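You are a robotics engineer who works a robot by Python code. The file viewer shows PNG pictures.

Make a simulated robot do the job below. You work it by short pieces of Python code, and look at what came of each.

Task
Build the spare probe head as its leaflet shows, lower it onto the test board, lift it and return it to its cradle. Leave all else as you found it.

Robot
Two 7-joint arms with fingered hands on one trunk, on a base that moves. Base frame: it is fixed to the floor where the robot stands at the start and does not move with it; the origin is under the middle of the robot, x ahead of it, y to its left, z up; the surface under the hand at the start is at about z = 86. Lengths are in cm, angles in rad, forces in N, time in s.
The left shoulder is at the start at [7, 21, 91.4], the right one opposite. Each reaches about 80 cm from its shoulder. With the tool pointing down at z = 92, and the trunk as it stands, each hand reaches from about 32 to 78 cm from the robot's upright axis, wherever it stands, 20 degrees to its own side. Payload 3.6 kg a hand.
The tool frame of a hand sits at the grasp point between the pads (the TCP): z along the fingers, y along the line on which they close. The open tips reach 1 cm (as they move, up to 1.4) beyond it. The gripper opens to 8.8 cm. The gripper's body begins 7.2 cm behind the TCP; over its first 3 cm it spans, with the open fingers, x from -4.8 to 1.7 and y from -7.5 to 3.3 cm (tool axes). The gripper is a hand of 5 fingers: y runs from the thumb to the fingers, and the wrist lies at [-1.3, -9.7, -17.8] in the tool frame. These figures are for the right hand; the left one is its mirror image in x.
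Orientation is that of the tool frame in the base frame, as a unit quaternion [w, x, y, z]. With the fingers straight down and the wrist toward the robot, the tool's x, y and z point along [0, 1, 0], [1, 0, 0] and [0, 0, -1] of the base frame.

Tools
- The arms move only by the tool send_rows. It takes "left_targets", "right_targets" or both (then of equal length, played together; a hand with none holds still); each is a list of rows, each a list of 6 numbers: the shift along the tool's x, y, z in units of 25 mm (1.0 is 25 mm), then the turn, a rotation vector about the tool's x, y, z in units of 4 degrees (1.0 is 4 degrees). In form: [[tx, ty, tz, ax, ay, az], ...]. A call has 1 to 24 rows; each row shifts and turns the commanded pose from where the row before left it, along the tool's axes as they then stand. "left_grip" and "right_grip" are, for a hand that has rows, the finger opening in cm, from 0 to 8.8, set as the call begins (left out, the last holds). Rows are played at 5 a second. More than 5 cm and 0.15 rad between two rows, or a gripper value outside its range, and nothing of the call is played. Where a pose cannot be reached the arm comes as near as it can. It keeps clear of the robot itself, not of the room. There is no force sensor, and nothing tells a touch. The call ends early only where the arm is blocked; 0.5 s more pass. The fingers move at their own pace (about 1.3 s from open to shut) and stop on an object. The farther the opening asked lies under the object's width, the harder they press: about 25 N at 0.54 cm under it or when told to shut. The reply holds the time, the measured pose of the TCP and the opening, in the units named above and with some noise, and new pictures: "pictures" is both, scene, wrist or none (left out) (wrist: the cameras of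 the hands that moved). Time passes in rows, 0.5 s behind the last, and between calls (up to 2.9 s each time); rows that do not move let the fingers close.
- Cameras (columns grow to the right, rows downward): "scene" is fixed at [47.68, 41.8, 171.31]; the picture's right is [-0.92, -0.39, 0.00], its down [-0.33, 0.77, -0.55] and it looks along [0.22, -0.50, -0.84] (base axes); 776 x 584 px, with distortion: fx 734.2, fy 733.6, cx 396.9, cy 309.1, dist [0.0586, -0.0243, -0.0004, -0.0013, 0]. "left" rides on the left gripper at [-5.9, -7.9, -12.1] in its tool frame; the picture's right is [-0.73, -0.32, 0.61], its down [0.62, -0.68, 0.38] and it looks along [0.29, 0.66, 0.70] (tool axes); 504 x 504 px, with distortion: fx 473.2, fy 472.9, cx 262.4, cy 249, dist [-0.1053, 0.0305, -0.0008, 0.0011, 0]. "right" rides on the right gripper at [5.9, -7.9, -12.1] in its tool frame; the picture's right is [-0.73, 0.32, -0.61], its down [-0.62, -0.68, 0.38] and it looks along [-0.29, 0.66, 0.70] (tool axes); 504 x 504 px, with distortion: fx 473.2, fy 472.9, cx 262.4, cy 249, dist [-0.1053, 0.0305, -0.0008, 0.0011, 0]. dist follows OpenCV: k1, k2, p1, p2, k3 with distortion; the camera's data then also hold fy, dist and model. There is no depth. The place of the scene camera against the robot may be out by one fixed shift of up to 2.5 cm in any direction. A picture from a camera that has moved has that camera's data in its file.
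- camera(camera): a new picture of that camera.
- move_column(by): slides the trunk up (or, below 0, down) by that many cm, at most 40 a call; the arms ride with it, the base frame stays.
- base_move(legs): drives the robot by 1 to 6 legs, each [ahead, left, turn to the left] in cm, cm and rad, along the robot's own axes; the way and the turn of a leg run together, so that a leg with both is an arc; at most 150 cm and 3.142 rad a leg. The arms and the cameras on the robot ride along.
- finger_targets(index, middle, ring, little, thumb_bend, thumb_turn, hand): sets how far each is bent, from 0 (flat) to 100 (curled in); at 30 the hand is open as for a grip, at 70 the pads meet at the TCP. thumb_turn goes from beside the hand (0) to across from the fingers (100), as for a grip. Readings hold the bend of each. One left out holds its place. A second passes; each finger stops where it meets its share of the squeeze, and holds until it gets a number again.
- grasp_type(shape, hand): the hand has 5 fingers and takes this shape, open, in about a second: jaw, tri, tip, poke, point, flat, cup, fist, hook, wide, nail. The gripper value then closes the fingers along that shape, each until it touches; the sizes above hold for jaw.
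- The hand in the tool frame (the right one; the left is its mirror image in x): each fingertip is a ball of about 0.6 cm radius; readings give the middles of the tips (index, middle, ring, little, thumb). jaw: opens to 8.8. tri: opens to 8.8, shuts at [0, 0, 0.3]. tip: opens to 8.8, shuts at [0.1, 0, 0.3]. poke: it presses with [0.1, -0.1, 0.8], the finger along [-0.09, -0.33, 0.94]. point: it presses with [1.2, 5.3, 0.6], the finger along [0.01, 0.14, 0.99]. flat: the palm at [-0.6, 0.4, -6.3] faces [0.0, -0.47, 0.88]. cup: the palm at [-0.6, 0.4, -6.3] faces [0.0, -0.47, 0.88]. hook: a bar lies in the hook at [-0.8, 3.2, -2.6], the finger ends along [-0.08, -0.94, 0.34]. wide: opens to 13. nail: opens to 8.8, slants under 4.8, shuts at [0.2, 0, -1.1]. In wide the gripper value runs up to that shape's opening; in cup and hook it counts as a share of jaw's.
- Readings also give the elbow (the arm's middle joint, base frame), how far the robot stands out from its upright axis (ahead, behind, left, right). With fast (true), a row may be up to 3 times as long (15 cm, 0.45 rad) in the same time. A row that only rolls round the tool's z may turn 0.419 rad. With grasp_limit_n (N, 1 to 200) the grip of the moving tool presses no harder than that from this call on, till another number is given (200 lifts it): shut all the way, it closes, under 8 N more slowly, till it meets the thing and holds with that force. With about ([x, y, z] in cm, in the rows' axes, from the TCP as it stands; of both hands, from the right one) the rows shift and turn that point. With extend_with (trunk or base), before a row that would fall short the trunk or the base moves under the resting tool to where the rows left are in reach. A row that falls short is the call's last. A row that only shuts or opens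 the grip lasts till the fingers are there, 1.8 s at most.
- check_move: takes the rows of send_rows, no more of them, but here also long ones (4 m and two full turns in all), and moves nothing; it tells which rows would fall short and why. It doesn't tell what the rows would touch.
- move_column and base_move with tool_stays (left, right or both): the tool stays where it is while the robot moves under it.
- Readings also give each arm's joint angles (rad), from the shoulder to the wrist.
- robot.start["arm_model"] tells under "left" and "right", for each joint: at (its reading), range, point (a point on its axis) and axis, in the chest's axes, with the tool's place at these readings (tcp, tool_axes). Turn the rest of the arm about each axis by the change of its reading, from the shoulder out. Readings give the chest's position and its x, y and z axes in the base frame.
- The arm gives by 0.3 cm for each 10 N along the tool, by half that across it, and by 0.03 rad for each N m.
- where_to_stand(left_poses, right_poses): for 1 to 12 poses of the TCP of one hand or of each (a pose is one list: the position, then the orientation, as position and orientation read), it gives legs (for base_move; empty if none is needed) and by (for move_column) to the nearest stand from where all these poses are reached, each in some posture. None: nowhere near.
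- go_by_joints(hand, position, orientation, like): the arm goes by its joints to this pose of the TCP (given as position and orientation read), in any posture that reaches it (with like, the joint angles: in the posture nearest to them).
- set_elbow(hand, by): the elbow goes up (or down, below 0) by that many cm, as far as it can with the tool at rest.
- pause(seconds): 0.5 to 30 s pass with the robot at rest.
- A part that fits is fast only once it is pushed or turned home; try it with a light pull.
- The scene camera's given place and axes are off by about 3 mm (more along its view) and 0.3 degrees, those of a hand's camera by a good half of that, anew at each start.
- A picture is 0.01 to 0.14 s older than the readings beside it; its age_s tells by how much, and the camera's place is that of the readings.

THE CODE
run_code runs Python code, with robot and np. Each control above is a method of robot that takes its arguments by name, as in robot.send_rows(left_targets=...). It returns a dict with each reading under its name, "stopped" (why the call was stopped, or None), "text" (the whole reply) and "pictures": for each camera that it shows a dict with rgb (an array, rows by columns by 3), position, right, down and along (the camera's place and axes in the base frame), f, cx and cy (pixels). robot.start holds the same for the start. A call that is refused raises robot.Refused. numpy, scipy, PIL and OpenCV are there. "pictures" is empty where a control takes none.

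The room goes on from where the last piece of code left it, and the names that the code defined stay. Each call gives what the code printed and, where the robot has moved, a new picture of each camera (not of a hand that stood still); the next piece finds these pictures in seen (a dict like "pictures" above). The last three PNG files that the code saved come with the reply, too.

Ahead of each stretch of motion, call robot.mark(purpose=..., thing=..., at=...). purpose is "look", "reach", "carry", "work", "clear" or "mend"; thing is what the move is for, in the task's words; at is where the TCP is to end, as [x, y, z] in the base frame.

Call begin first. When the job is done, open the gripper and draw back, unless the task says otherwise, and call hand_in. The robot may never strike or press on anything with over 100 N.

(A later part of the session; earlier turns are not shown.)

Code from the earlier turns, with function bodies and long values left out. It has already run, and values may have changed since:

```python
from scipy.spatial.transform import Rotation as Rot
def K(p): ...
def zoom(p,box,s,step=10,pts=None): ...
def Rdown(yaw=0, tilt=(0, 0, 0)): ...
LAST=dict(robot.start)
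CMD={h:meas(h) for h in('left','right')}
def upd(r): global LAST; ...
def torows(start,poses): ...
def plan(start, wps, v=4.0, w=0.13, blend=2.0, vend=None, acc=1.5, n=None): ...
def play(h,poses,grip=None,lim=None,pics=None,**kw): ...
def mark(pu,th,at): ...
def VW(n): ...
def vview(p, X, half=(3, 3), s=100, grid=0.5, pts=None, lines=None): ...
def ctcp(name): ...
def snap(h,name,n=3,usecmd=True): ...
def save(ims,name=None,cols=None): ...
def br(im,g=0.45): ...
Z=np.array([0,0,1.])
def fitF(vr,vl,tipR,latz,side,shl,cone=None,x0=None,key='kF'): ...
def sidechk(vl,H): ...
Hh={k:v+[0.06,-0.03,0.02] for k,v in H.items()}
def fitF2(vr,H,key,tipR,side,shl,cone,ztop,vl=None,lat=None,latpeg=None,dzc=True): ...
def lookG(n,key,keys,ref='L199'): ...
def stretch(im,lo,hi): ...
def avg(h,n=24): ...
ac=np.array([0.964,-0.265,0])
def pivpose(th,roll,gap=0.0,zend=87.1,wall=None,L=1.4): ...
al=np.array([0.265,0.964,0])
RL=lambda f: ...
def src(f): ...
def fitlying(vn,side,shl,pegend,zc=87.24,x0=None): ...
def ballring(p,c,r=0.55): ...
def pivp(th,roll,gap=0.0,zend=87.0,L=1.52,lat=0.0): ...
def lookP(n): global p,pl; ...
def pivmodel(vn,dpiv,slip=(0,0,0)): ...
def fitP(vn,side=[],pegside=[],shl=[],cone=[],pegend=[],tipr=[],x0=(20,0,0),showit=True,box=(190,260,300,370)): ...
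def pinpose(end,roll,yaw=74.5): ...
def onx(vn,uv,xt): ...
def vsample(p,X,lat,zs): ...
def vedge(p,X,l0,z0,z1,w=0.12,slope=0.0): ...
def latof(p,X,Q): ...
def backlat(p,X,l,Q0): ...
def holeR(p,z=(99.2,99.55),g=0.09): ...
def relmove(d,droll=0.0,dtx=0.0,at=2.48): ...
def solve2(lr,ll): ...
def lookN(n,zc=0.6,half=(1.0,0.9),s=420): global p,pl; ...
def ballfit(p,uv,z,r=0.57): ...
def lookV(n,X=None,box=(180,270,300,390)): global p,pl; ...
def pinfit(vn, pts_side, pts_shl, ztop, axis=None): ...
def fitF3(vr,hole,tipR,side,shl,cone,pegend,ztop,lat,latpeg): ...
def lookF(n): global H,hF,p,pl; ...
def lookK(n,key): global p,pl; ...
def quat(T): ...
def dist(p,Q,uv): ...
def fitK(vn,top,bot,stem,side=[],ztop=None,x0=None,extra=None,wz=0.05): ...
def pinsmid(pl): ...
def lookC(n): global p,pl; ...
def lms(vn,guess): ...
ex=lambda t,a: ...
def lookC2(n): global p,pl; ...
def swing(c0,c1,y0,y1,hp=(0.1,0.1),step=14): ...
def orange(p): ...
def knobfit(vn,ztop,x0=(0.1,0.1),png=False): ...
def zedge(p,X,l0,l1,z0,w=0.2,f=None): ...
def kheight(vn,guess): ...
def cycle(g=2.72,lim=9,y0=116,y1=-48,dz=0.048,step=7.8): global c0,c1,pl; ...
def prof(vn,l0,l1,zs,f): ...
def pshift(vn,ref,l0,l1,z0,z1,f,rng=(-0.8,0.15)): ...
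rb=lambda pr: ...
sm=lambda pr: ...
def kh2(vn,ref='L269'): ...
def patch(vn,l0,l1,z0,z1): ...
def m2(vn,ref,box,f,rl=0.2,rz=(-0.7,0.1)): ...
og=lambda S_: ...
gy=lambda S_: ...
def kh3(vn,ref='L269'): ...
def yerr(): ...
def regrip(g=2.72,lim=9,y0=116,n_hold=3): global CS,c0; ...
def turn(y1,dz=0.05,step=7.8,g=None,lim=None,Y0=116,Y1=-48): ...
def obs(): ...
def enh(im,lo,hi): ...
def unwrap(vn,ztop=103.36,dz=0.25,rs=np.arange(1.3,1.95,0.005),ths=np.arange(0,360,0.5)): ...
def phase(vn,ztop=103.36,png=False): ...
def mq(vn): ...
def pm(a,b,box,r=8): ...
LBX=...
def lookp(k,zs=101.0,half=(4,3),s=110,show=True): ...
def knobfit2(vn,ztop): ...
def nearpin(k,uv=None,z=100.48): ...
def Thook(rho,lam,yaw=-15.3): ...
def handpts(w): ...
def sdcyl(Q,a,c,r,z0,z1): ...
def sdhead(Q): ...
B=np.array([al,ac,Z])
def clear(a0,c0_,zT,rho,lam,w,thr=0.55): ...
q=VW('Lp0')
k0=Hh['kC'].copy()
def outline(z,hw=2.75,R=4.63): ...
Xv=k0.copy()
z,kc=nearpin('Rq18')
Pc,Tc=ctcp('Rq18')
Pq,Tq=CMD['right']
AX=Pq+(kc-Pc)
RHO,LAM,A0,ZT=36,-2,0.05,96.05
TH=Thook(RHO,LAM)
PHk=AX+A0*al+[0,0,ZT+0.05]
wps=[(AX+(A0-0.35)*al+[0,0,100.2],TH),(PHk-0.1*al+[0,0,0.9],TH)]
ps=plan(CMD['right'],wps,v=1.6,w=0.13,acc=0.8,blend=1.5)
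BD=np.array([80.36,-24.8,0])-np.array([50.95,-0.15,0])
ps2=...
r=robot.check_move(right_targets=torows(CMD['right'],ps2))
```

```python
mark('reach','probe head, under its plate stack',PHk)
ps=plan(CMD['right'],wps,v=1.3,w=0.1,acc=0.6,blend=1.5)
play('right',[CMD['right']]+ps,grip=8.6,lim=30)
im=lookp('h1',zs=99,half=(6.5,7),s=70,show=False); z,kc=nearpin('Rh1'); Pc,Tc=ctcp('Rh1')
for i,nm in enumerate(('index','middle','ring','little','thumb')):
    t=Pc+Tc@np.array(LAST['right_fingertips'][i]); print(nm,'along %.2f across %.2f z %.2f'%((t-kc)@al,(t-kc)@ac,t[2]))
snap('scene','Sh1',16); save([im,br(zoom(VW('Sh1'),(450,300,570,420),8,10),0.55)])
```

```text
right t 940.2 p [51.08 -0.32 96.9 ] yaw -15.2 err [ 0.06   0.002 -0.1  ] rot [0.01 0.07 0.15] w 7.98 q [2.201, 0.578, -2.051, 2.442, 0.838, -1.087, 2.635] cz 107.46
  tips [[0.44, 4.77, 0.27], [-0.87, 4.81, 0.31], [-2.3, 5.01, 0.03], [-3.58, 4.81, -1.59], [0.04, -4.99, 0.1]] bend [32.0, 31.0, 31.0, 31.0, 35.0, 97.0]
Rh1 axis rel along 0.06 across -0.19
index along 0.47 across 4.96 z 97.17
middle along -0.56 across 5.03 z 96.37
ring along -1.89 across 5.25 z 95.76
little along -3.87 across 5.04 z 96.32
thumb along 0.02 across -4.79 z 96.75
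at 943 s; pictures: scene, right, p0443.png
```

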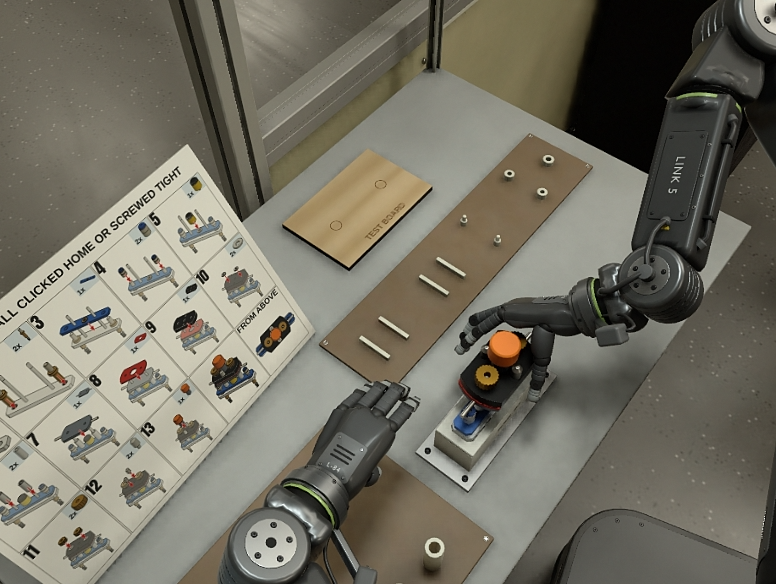

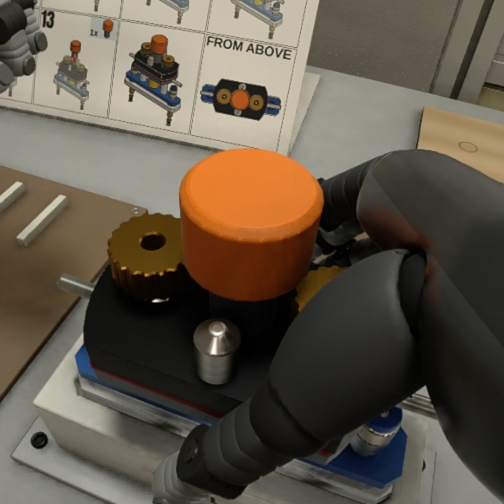

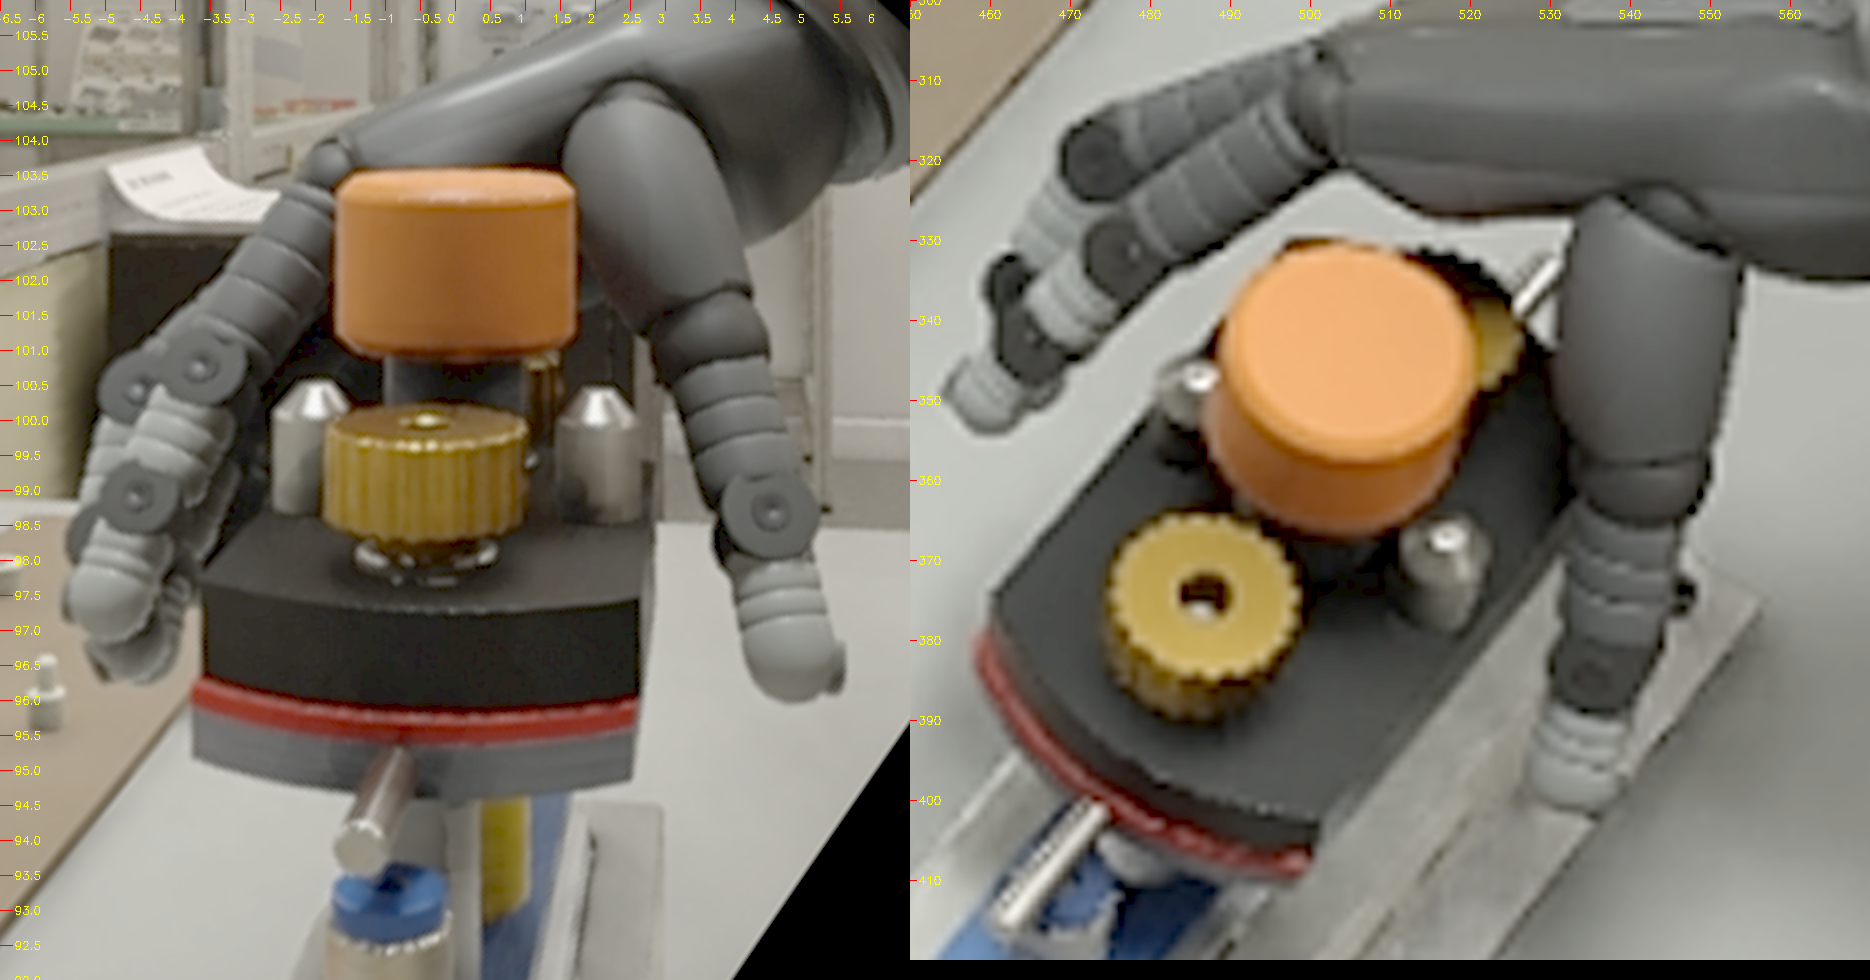

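```python
Pq,Tq=CMD['right']; PHk=Pq+0.25*al-0.12*ac+[0,0,-0.95]
mark('reach','probe head, under its plate stack',PHk)
play('right',[(Pq+(PHk-Pq)*t,TH) for t in (0.15,0.45,0.75,0.95,1)])
im=lookp('h2',zs=98.5,half=(6.5,6),s=80,show=False); z,kc=nearpin('Rh2'); Pc,Tc=ctcp('Rh2')
def tipsrel(k,kc):
    Pc,Tc=ctcp(k)
    for i,nm in enumerate(('index','middle','ring','little','thumb')):
        t=Pc+Tc@np.array(LAST['right_fingertips'][i]); print(nm,'along %.2f across %.2f z %.2f'%((t-kc)@al,(t-kc)@ac,t[2]))
tipsrel('Rh2',kc)
snap('scene','Sh2',16); save([im,br(zoom(VW('Sh2'),(450,300,560,420),8,10),0.55)])
for nm,b in LBX: print(nm,pm('Lh1','Lh2',b))
```

```text
right t 944.7 p [51.08 -0.23 96.02] yaw -15.2 err [ 0.11  -0.181 -0.03 ] rot [0.01 0.07 0.15] w 7.98 q [2.166, 0.562, -2.058, 2.443, 0.794, -1.105, 2.66] cz 107.46
  tips [[0.44, 4.77, 0.27], [-0.87, 4.81, 0.31], [-2.3, 5.01, 0.03], [-3.58, 4.81, -1.59], [0.04, -4.99, 0.1]] bend [32.0, 31.0, 31.0, 31.0, 35.0, 97.0]
Rh2 axis rel along -0.14 across -0.04
index along 0.66 across 4.80 z 96.18
middle along -0.37 across 4.87 z 95.38
ring along -1.69 across 5.09 z 94.77
little along -3.68 across 4.88 z 95.32
thumb along 0.22 across -4.95 z 95.75
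rails [-0.   -0.01  1.  ]
knob [-0.   -0.05  0.96]
nut [-0.   -0.02  0.96]
stack [-0.04 -0.02  1.  ]
fitting [ 0.   -0.06  0.99]
screw [-0.02 -0.05  1.  ]
at 948 s; pictures: scene, right, p0444.png
```

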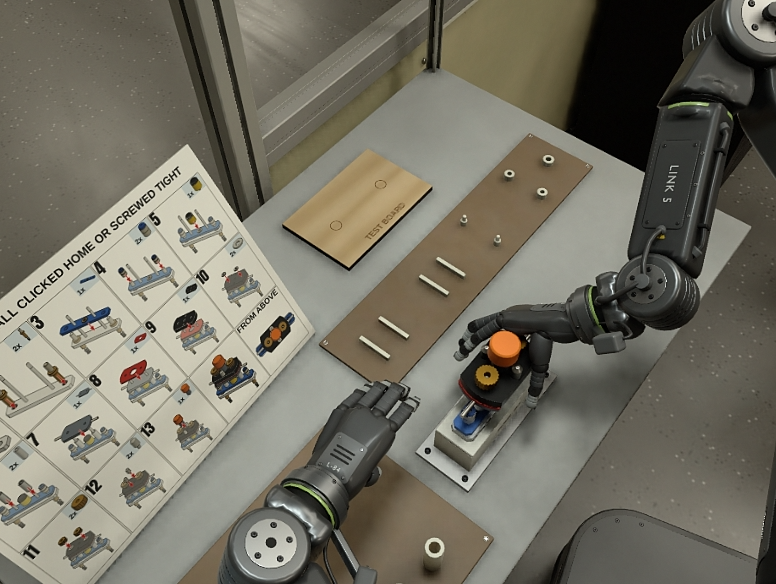

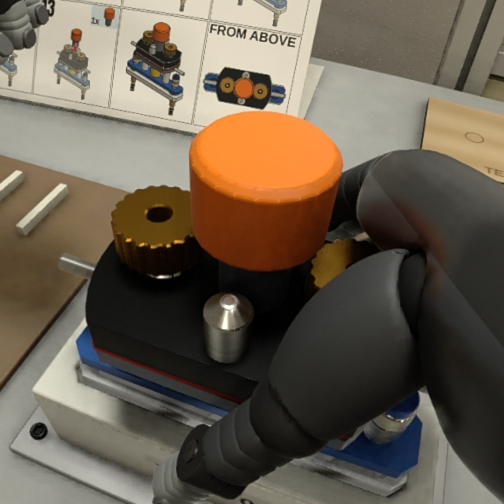

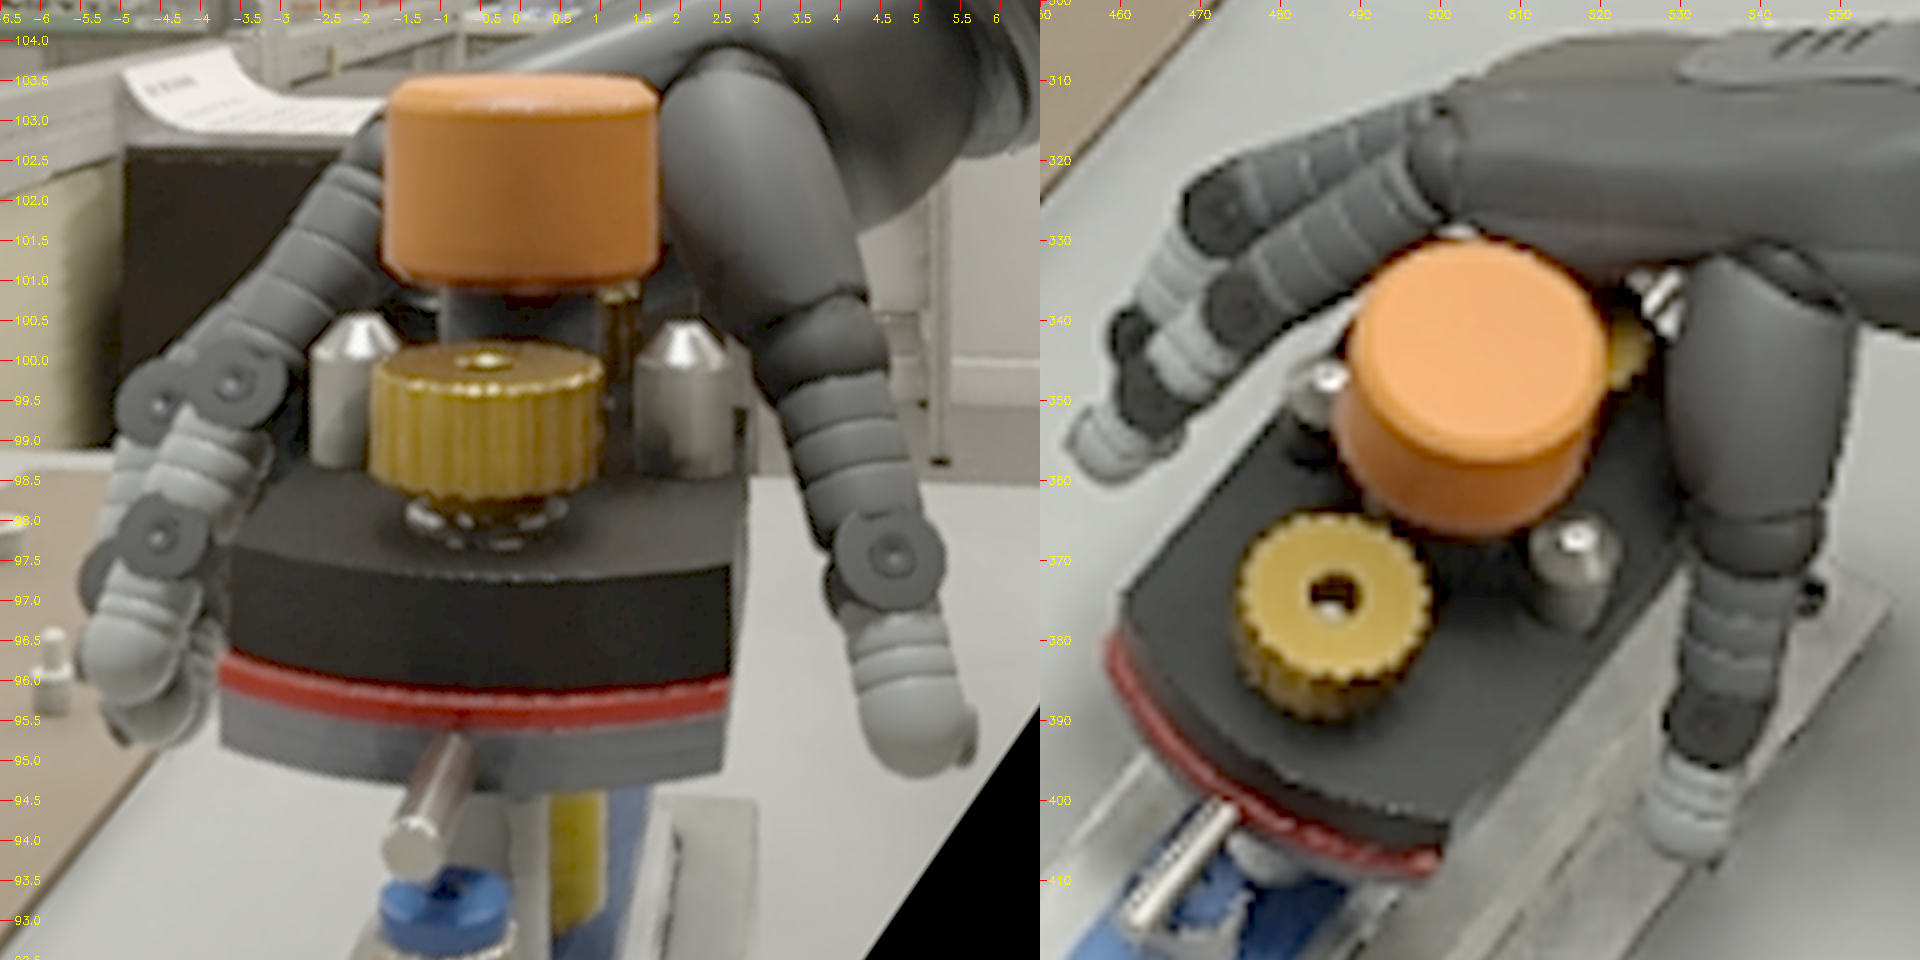

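```python
mark('reach','probe head, under its plate stack',PHk)
r=upd(robot.finger_targets(index=54,middle=54,thumb_bend=54,hand='right')); print(r['time'],r['right_bend'],r['right_fingertips'])
r=upd(robot.pause(seconds=0.6)); print(r['time'],r['right_bend'])
im=lookp('h3',zs=96.5,half=(6.5,7.5),s=70,show=False); z,kc3=nearpin('Rh3'); tipsrel('Rh3',kc3)
save([im,br(zoom(VW('Rh3'),(0,0,504,504),2,50),0.6)])
for nm,b in LBX: print(nm,pm('Lh2','Lh3',b))
```

```text
949.2 [52.0, 54.0, 31.0, 31.0, 47.0, 98.0] [[0.53, 2.66, 0.42], [-0.9, 2.4, 0.34], [-2.3, 5.01, 0.03], [-3.58, 4.81, -1.59], [0.3, -2.79, 0.19]]
949.8 [51.0, 54.0, 31.0, 31.0, 47.0, 98.0]
right t 949.8 p [51.09 -0.05 95.85] yaw -15.3 err [ 0.12  -0.001 -0.2  ] rot [-0.05  0.21  0.02] w 3.99 q [2.164, 0.557, -2.058, 2.442, 0.794, -1.108, 2.663] cz 107.41
  tips [[0.49, 2.75, 0.42], [-0.9, 2.4, 0.34], [-2.3, 5.01, 0.03], [-3.58, 4.81, -1.59], [0.3, -2.79, 0.19]] bend [51.0, 54.0, 31.0, 31.0, 47.0, 98.0]
Rh3 axis rel along -0.26 across 0.15
index along 0.91 across 2.60 z 95.95
middle along -0.26 across 2.27 z 95.18
ring along -1.57 across 4.90 z 94.70
little along -3.56 across 4.68 z 95.25
thumb along 0.61 across -2.94 z 95.84
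rails [-0.26 -0.21  0.98]
knob [-1.16 -4.77  0.91]
nut [-1.13 -5.84  0.87]
stack [-1.75 -5.62  0.9 ]
fitting [-1.94 -6.28  0.79]
screw [-0.03 -0.82  0.99]
at 950 s; pictures: scene, right, p0445.png
```

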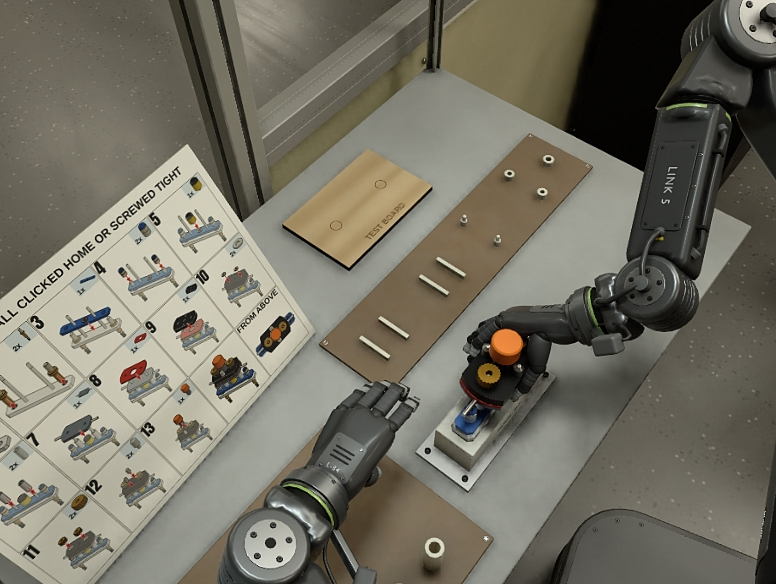

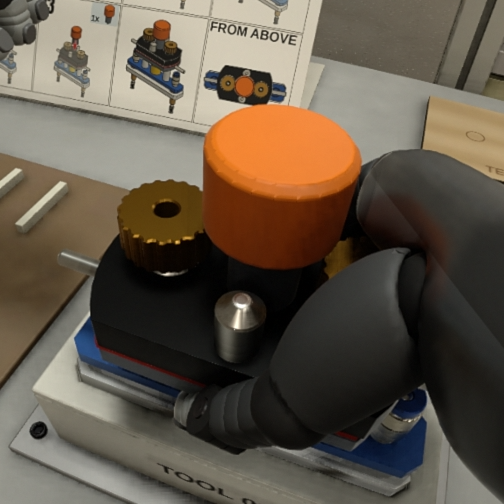

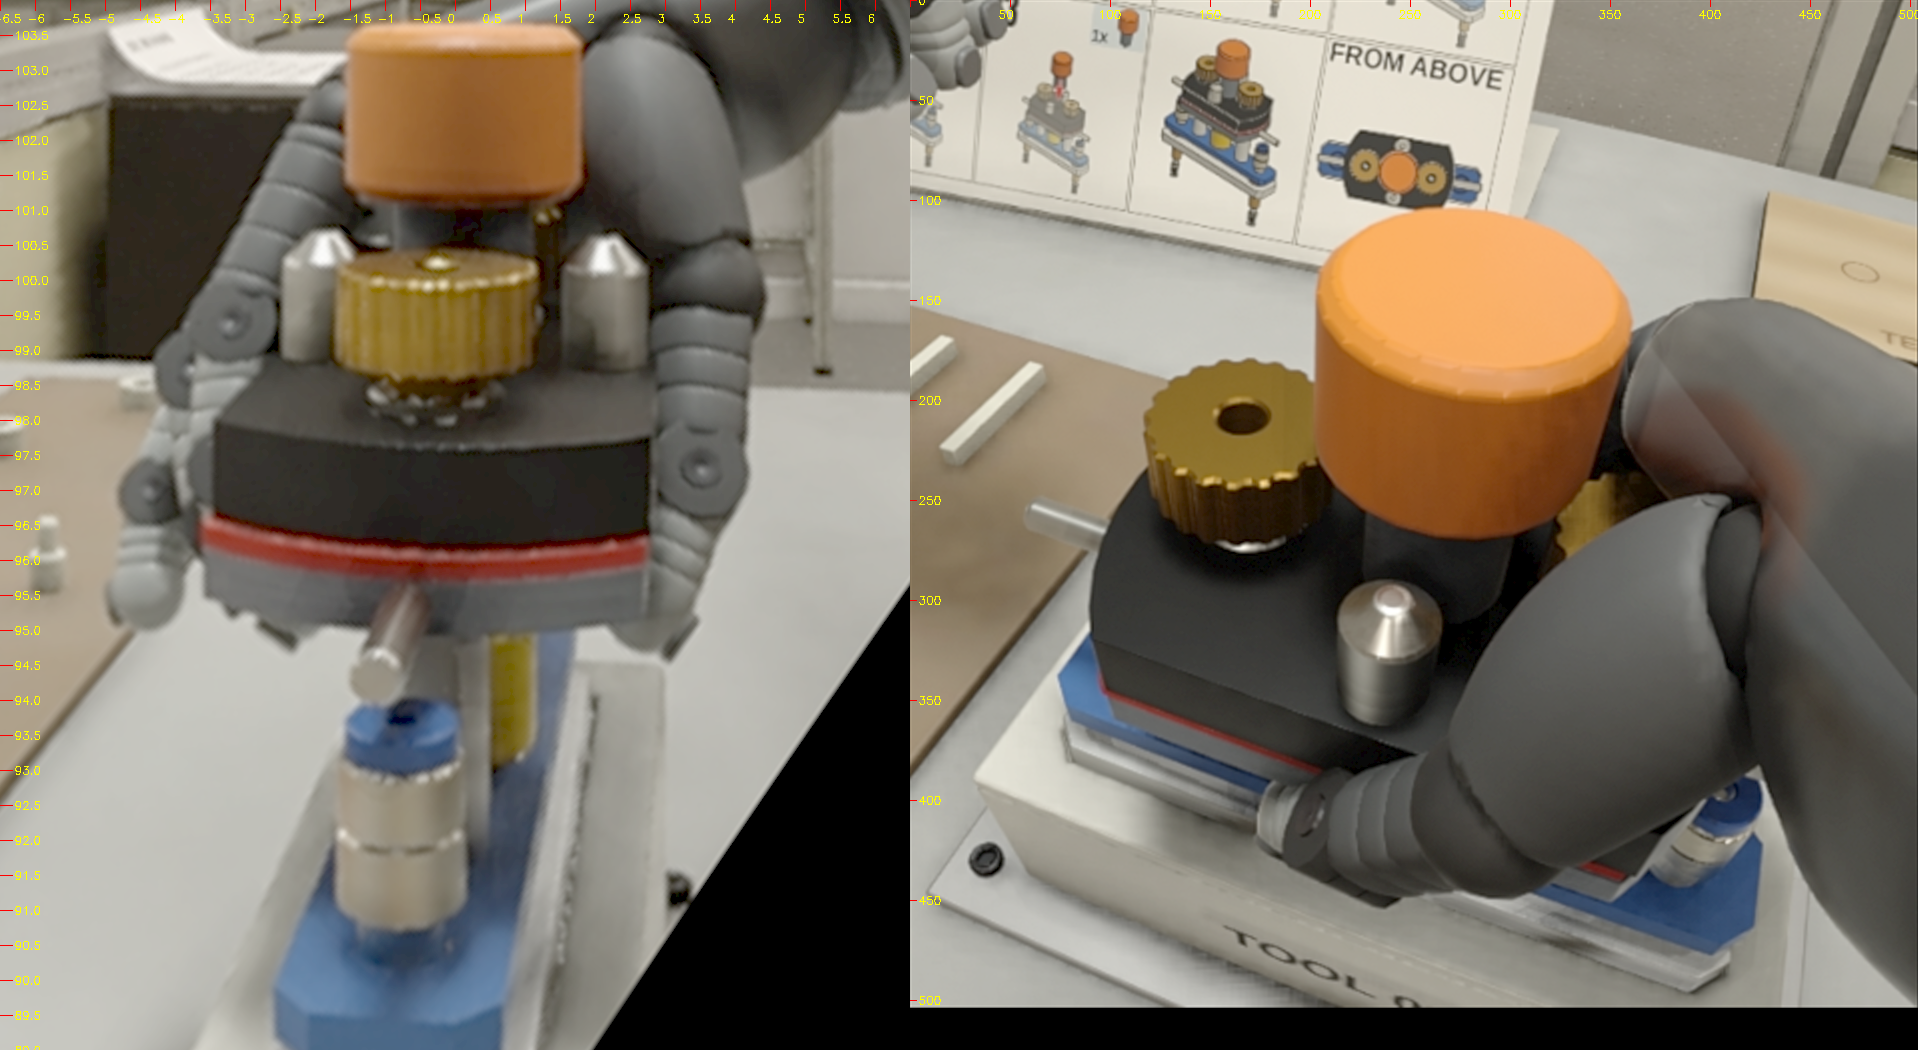

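```python
mark('carry','probe head, out of its cradle',PHk+[0,0,7])
play('right',[(PHk+[0,0,z],TH) for z in (0.1,0.3,0.6,0.9,1.1,1.2)])
im=lookp('h4',zs=95,half=(6.5,9.5),s=55,show=False)
RB2=(('knob',(205,105,360,265)),('nut',(118,180,205,272)),('pin',(213,290,268,362)),('sidepin',(55,248,100,275)),('bluebar',(375,415,430,478)),('cradle',(20,405,70,450)))
for nm,b in RB2: print('R',nm,pm('Rh3','Rh4',b,22))
save([im,br(zoom(VW('Rh4'),(0,0,504,504),2,50),0.6)])
```

```text
right t 951.8 p [51.14  0.08 96.96] yaw -15.4 err [ 0.17   0.129 -0.29 ] rot [ 0.2   0.12 -0.08] w 4.4 q [2.187, 0.562, -2.033, 2.438, 0.84, -1.103, 2.642] cz 107.41
  tips [[0.52, 2.85, 0.32], [-0.9, 2.4, 0.34], [-2.3, 5.01, 0.03], [-3.58, 4.81, -1.59], [0.22, -3.08, 0.27]] bend [50.0, 53.0, 31.0, 31.0, 48.0, 98.0]
R knob [ 7.02 12.77  0.12]
R nut [21.18  0.82  0.13]
R pin [23.72 24.31  0.32]
R sidepin [14.45  9.81  0.81]
R bluebar [-2.85 18.65  0.56]
R cradle [11.09  9.69  0.94]
at 953 s; pictures: scene, right, p0446.png
```

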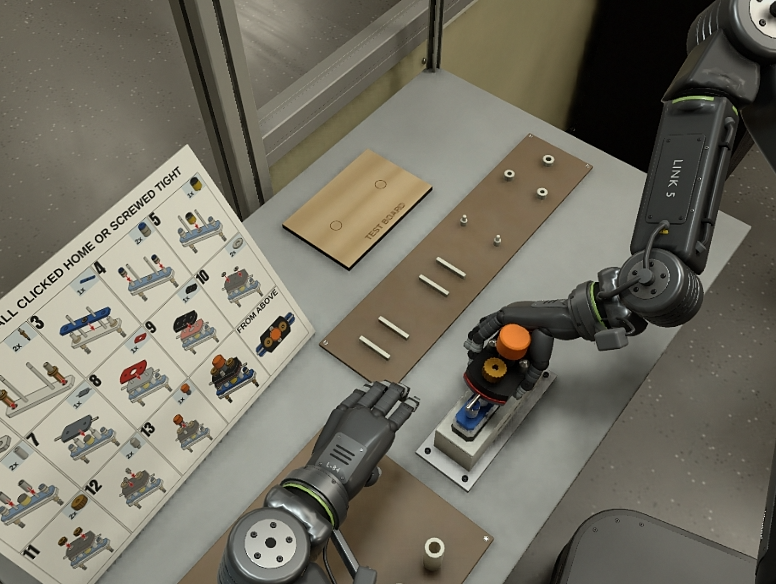

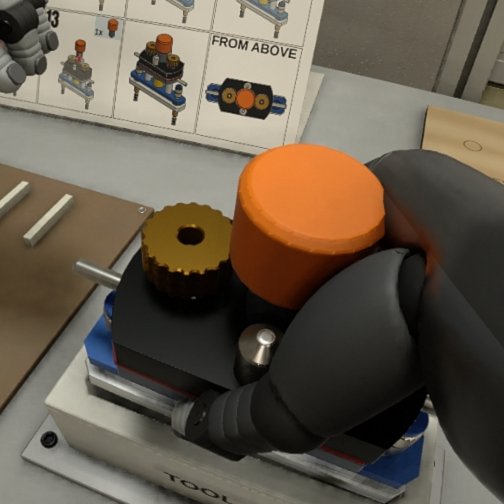

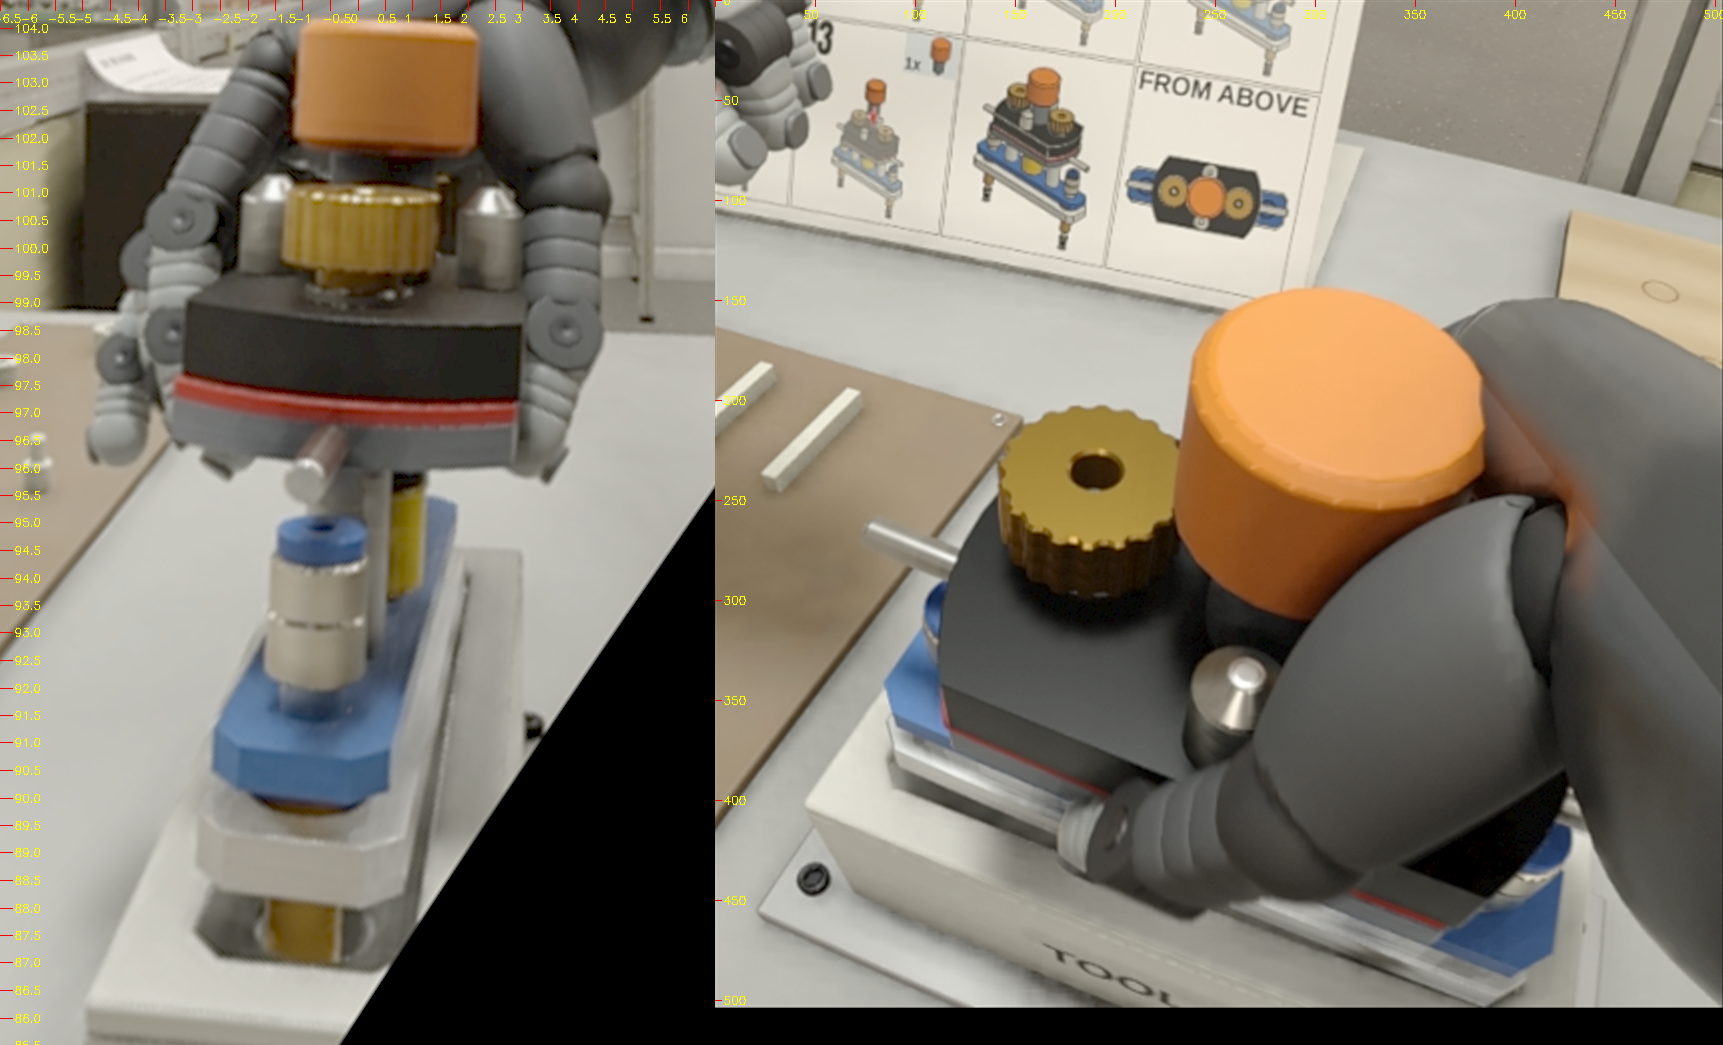

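```python
save([br(zoom(VW(k),(40,90,440,504),2.4,20),0.55) for k in ('Rh2','Rh4')])
save([br(zoom(VW(k),(280,70,504,400),4,20),0.6) for k in ('Lh2','Lh4')])
```

```text
at 953 s; pictures: p0447.png, p0448.png
```

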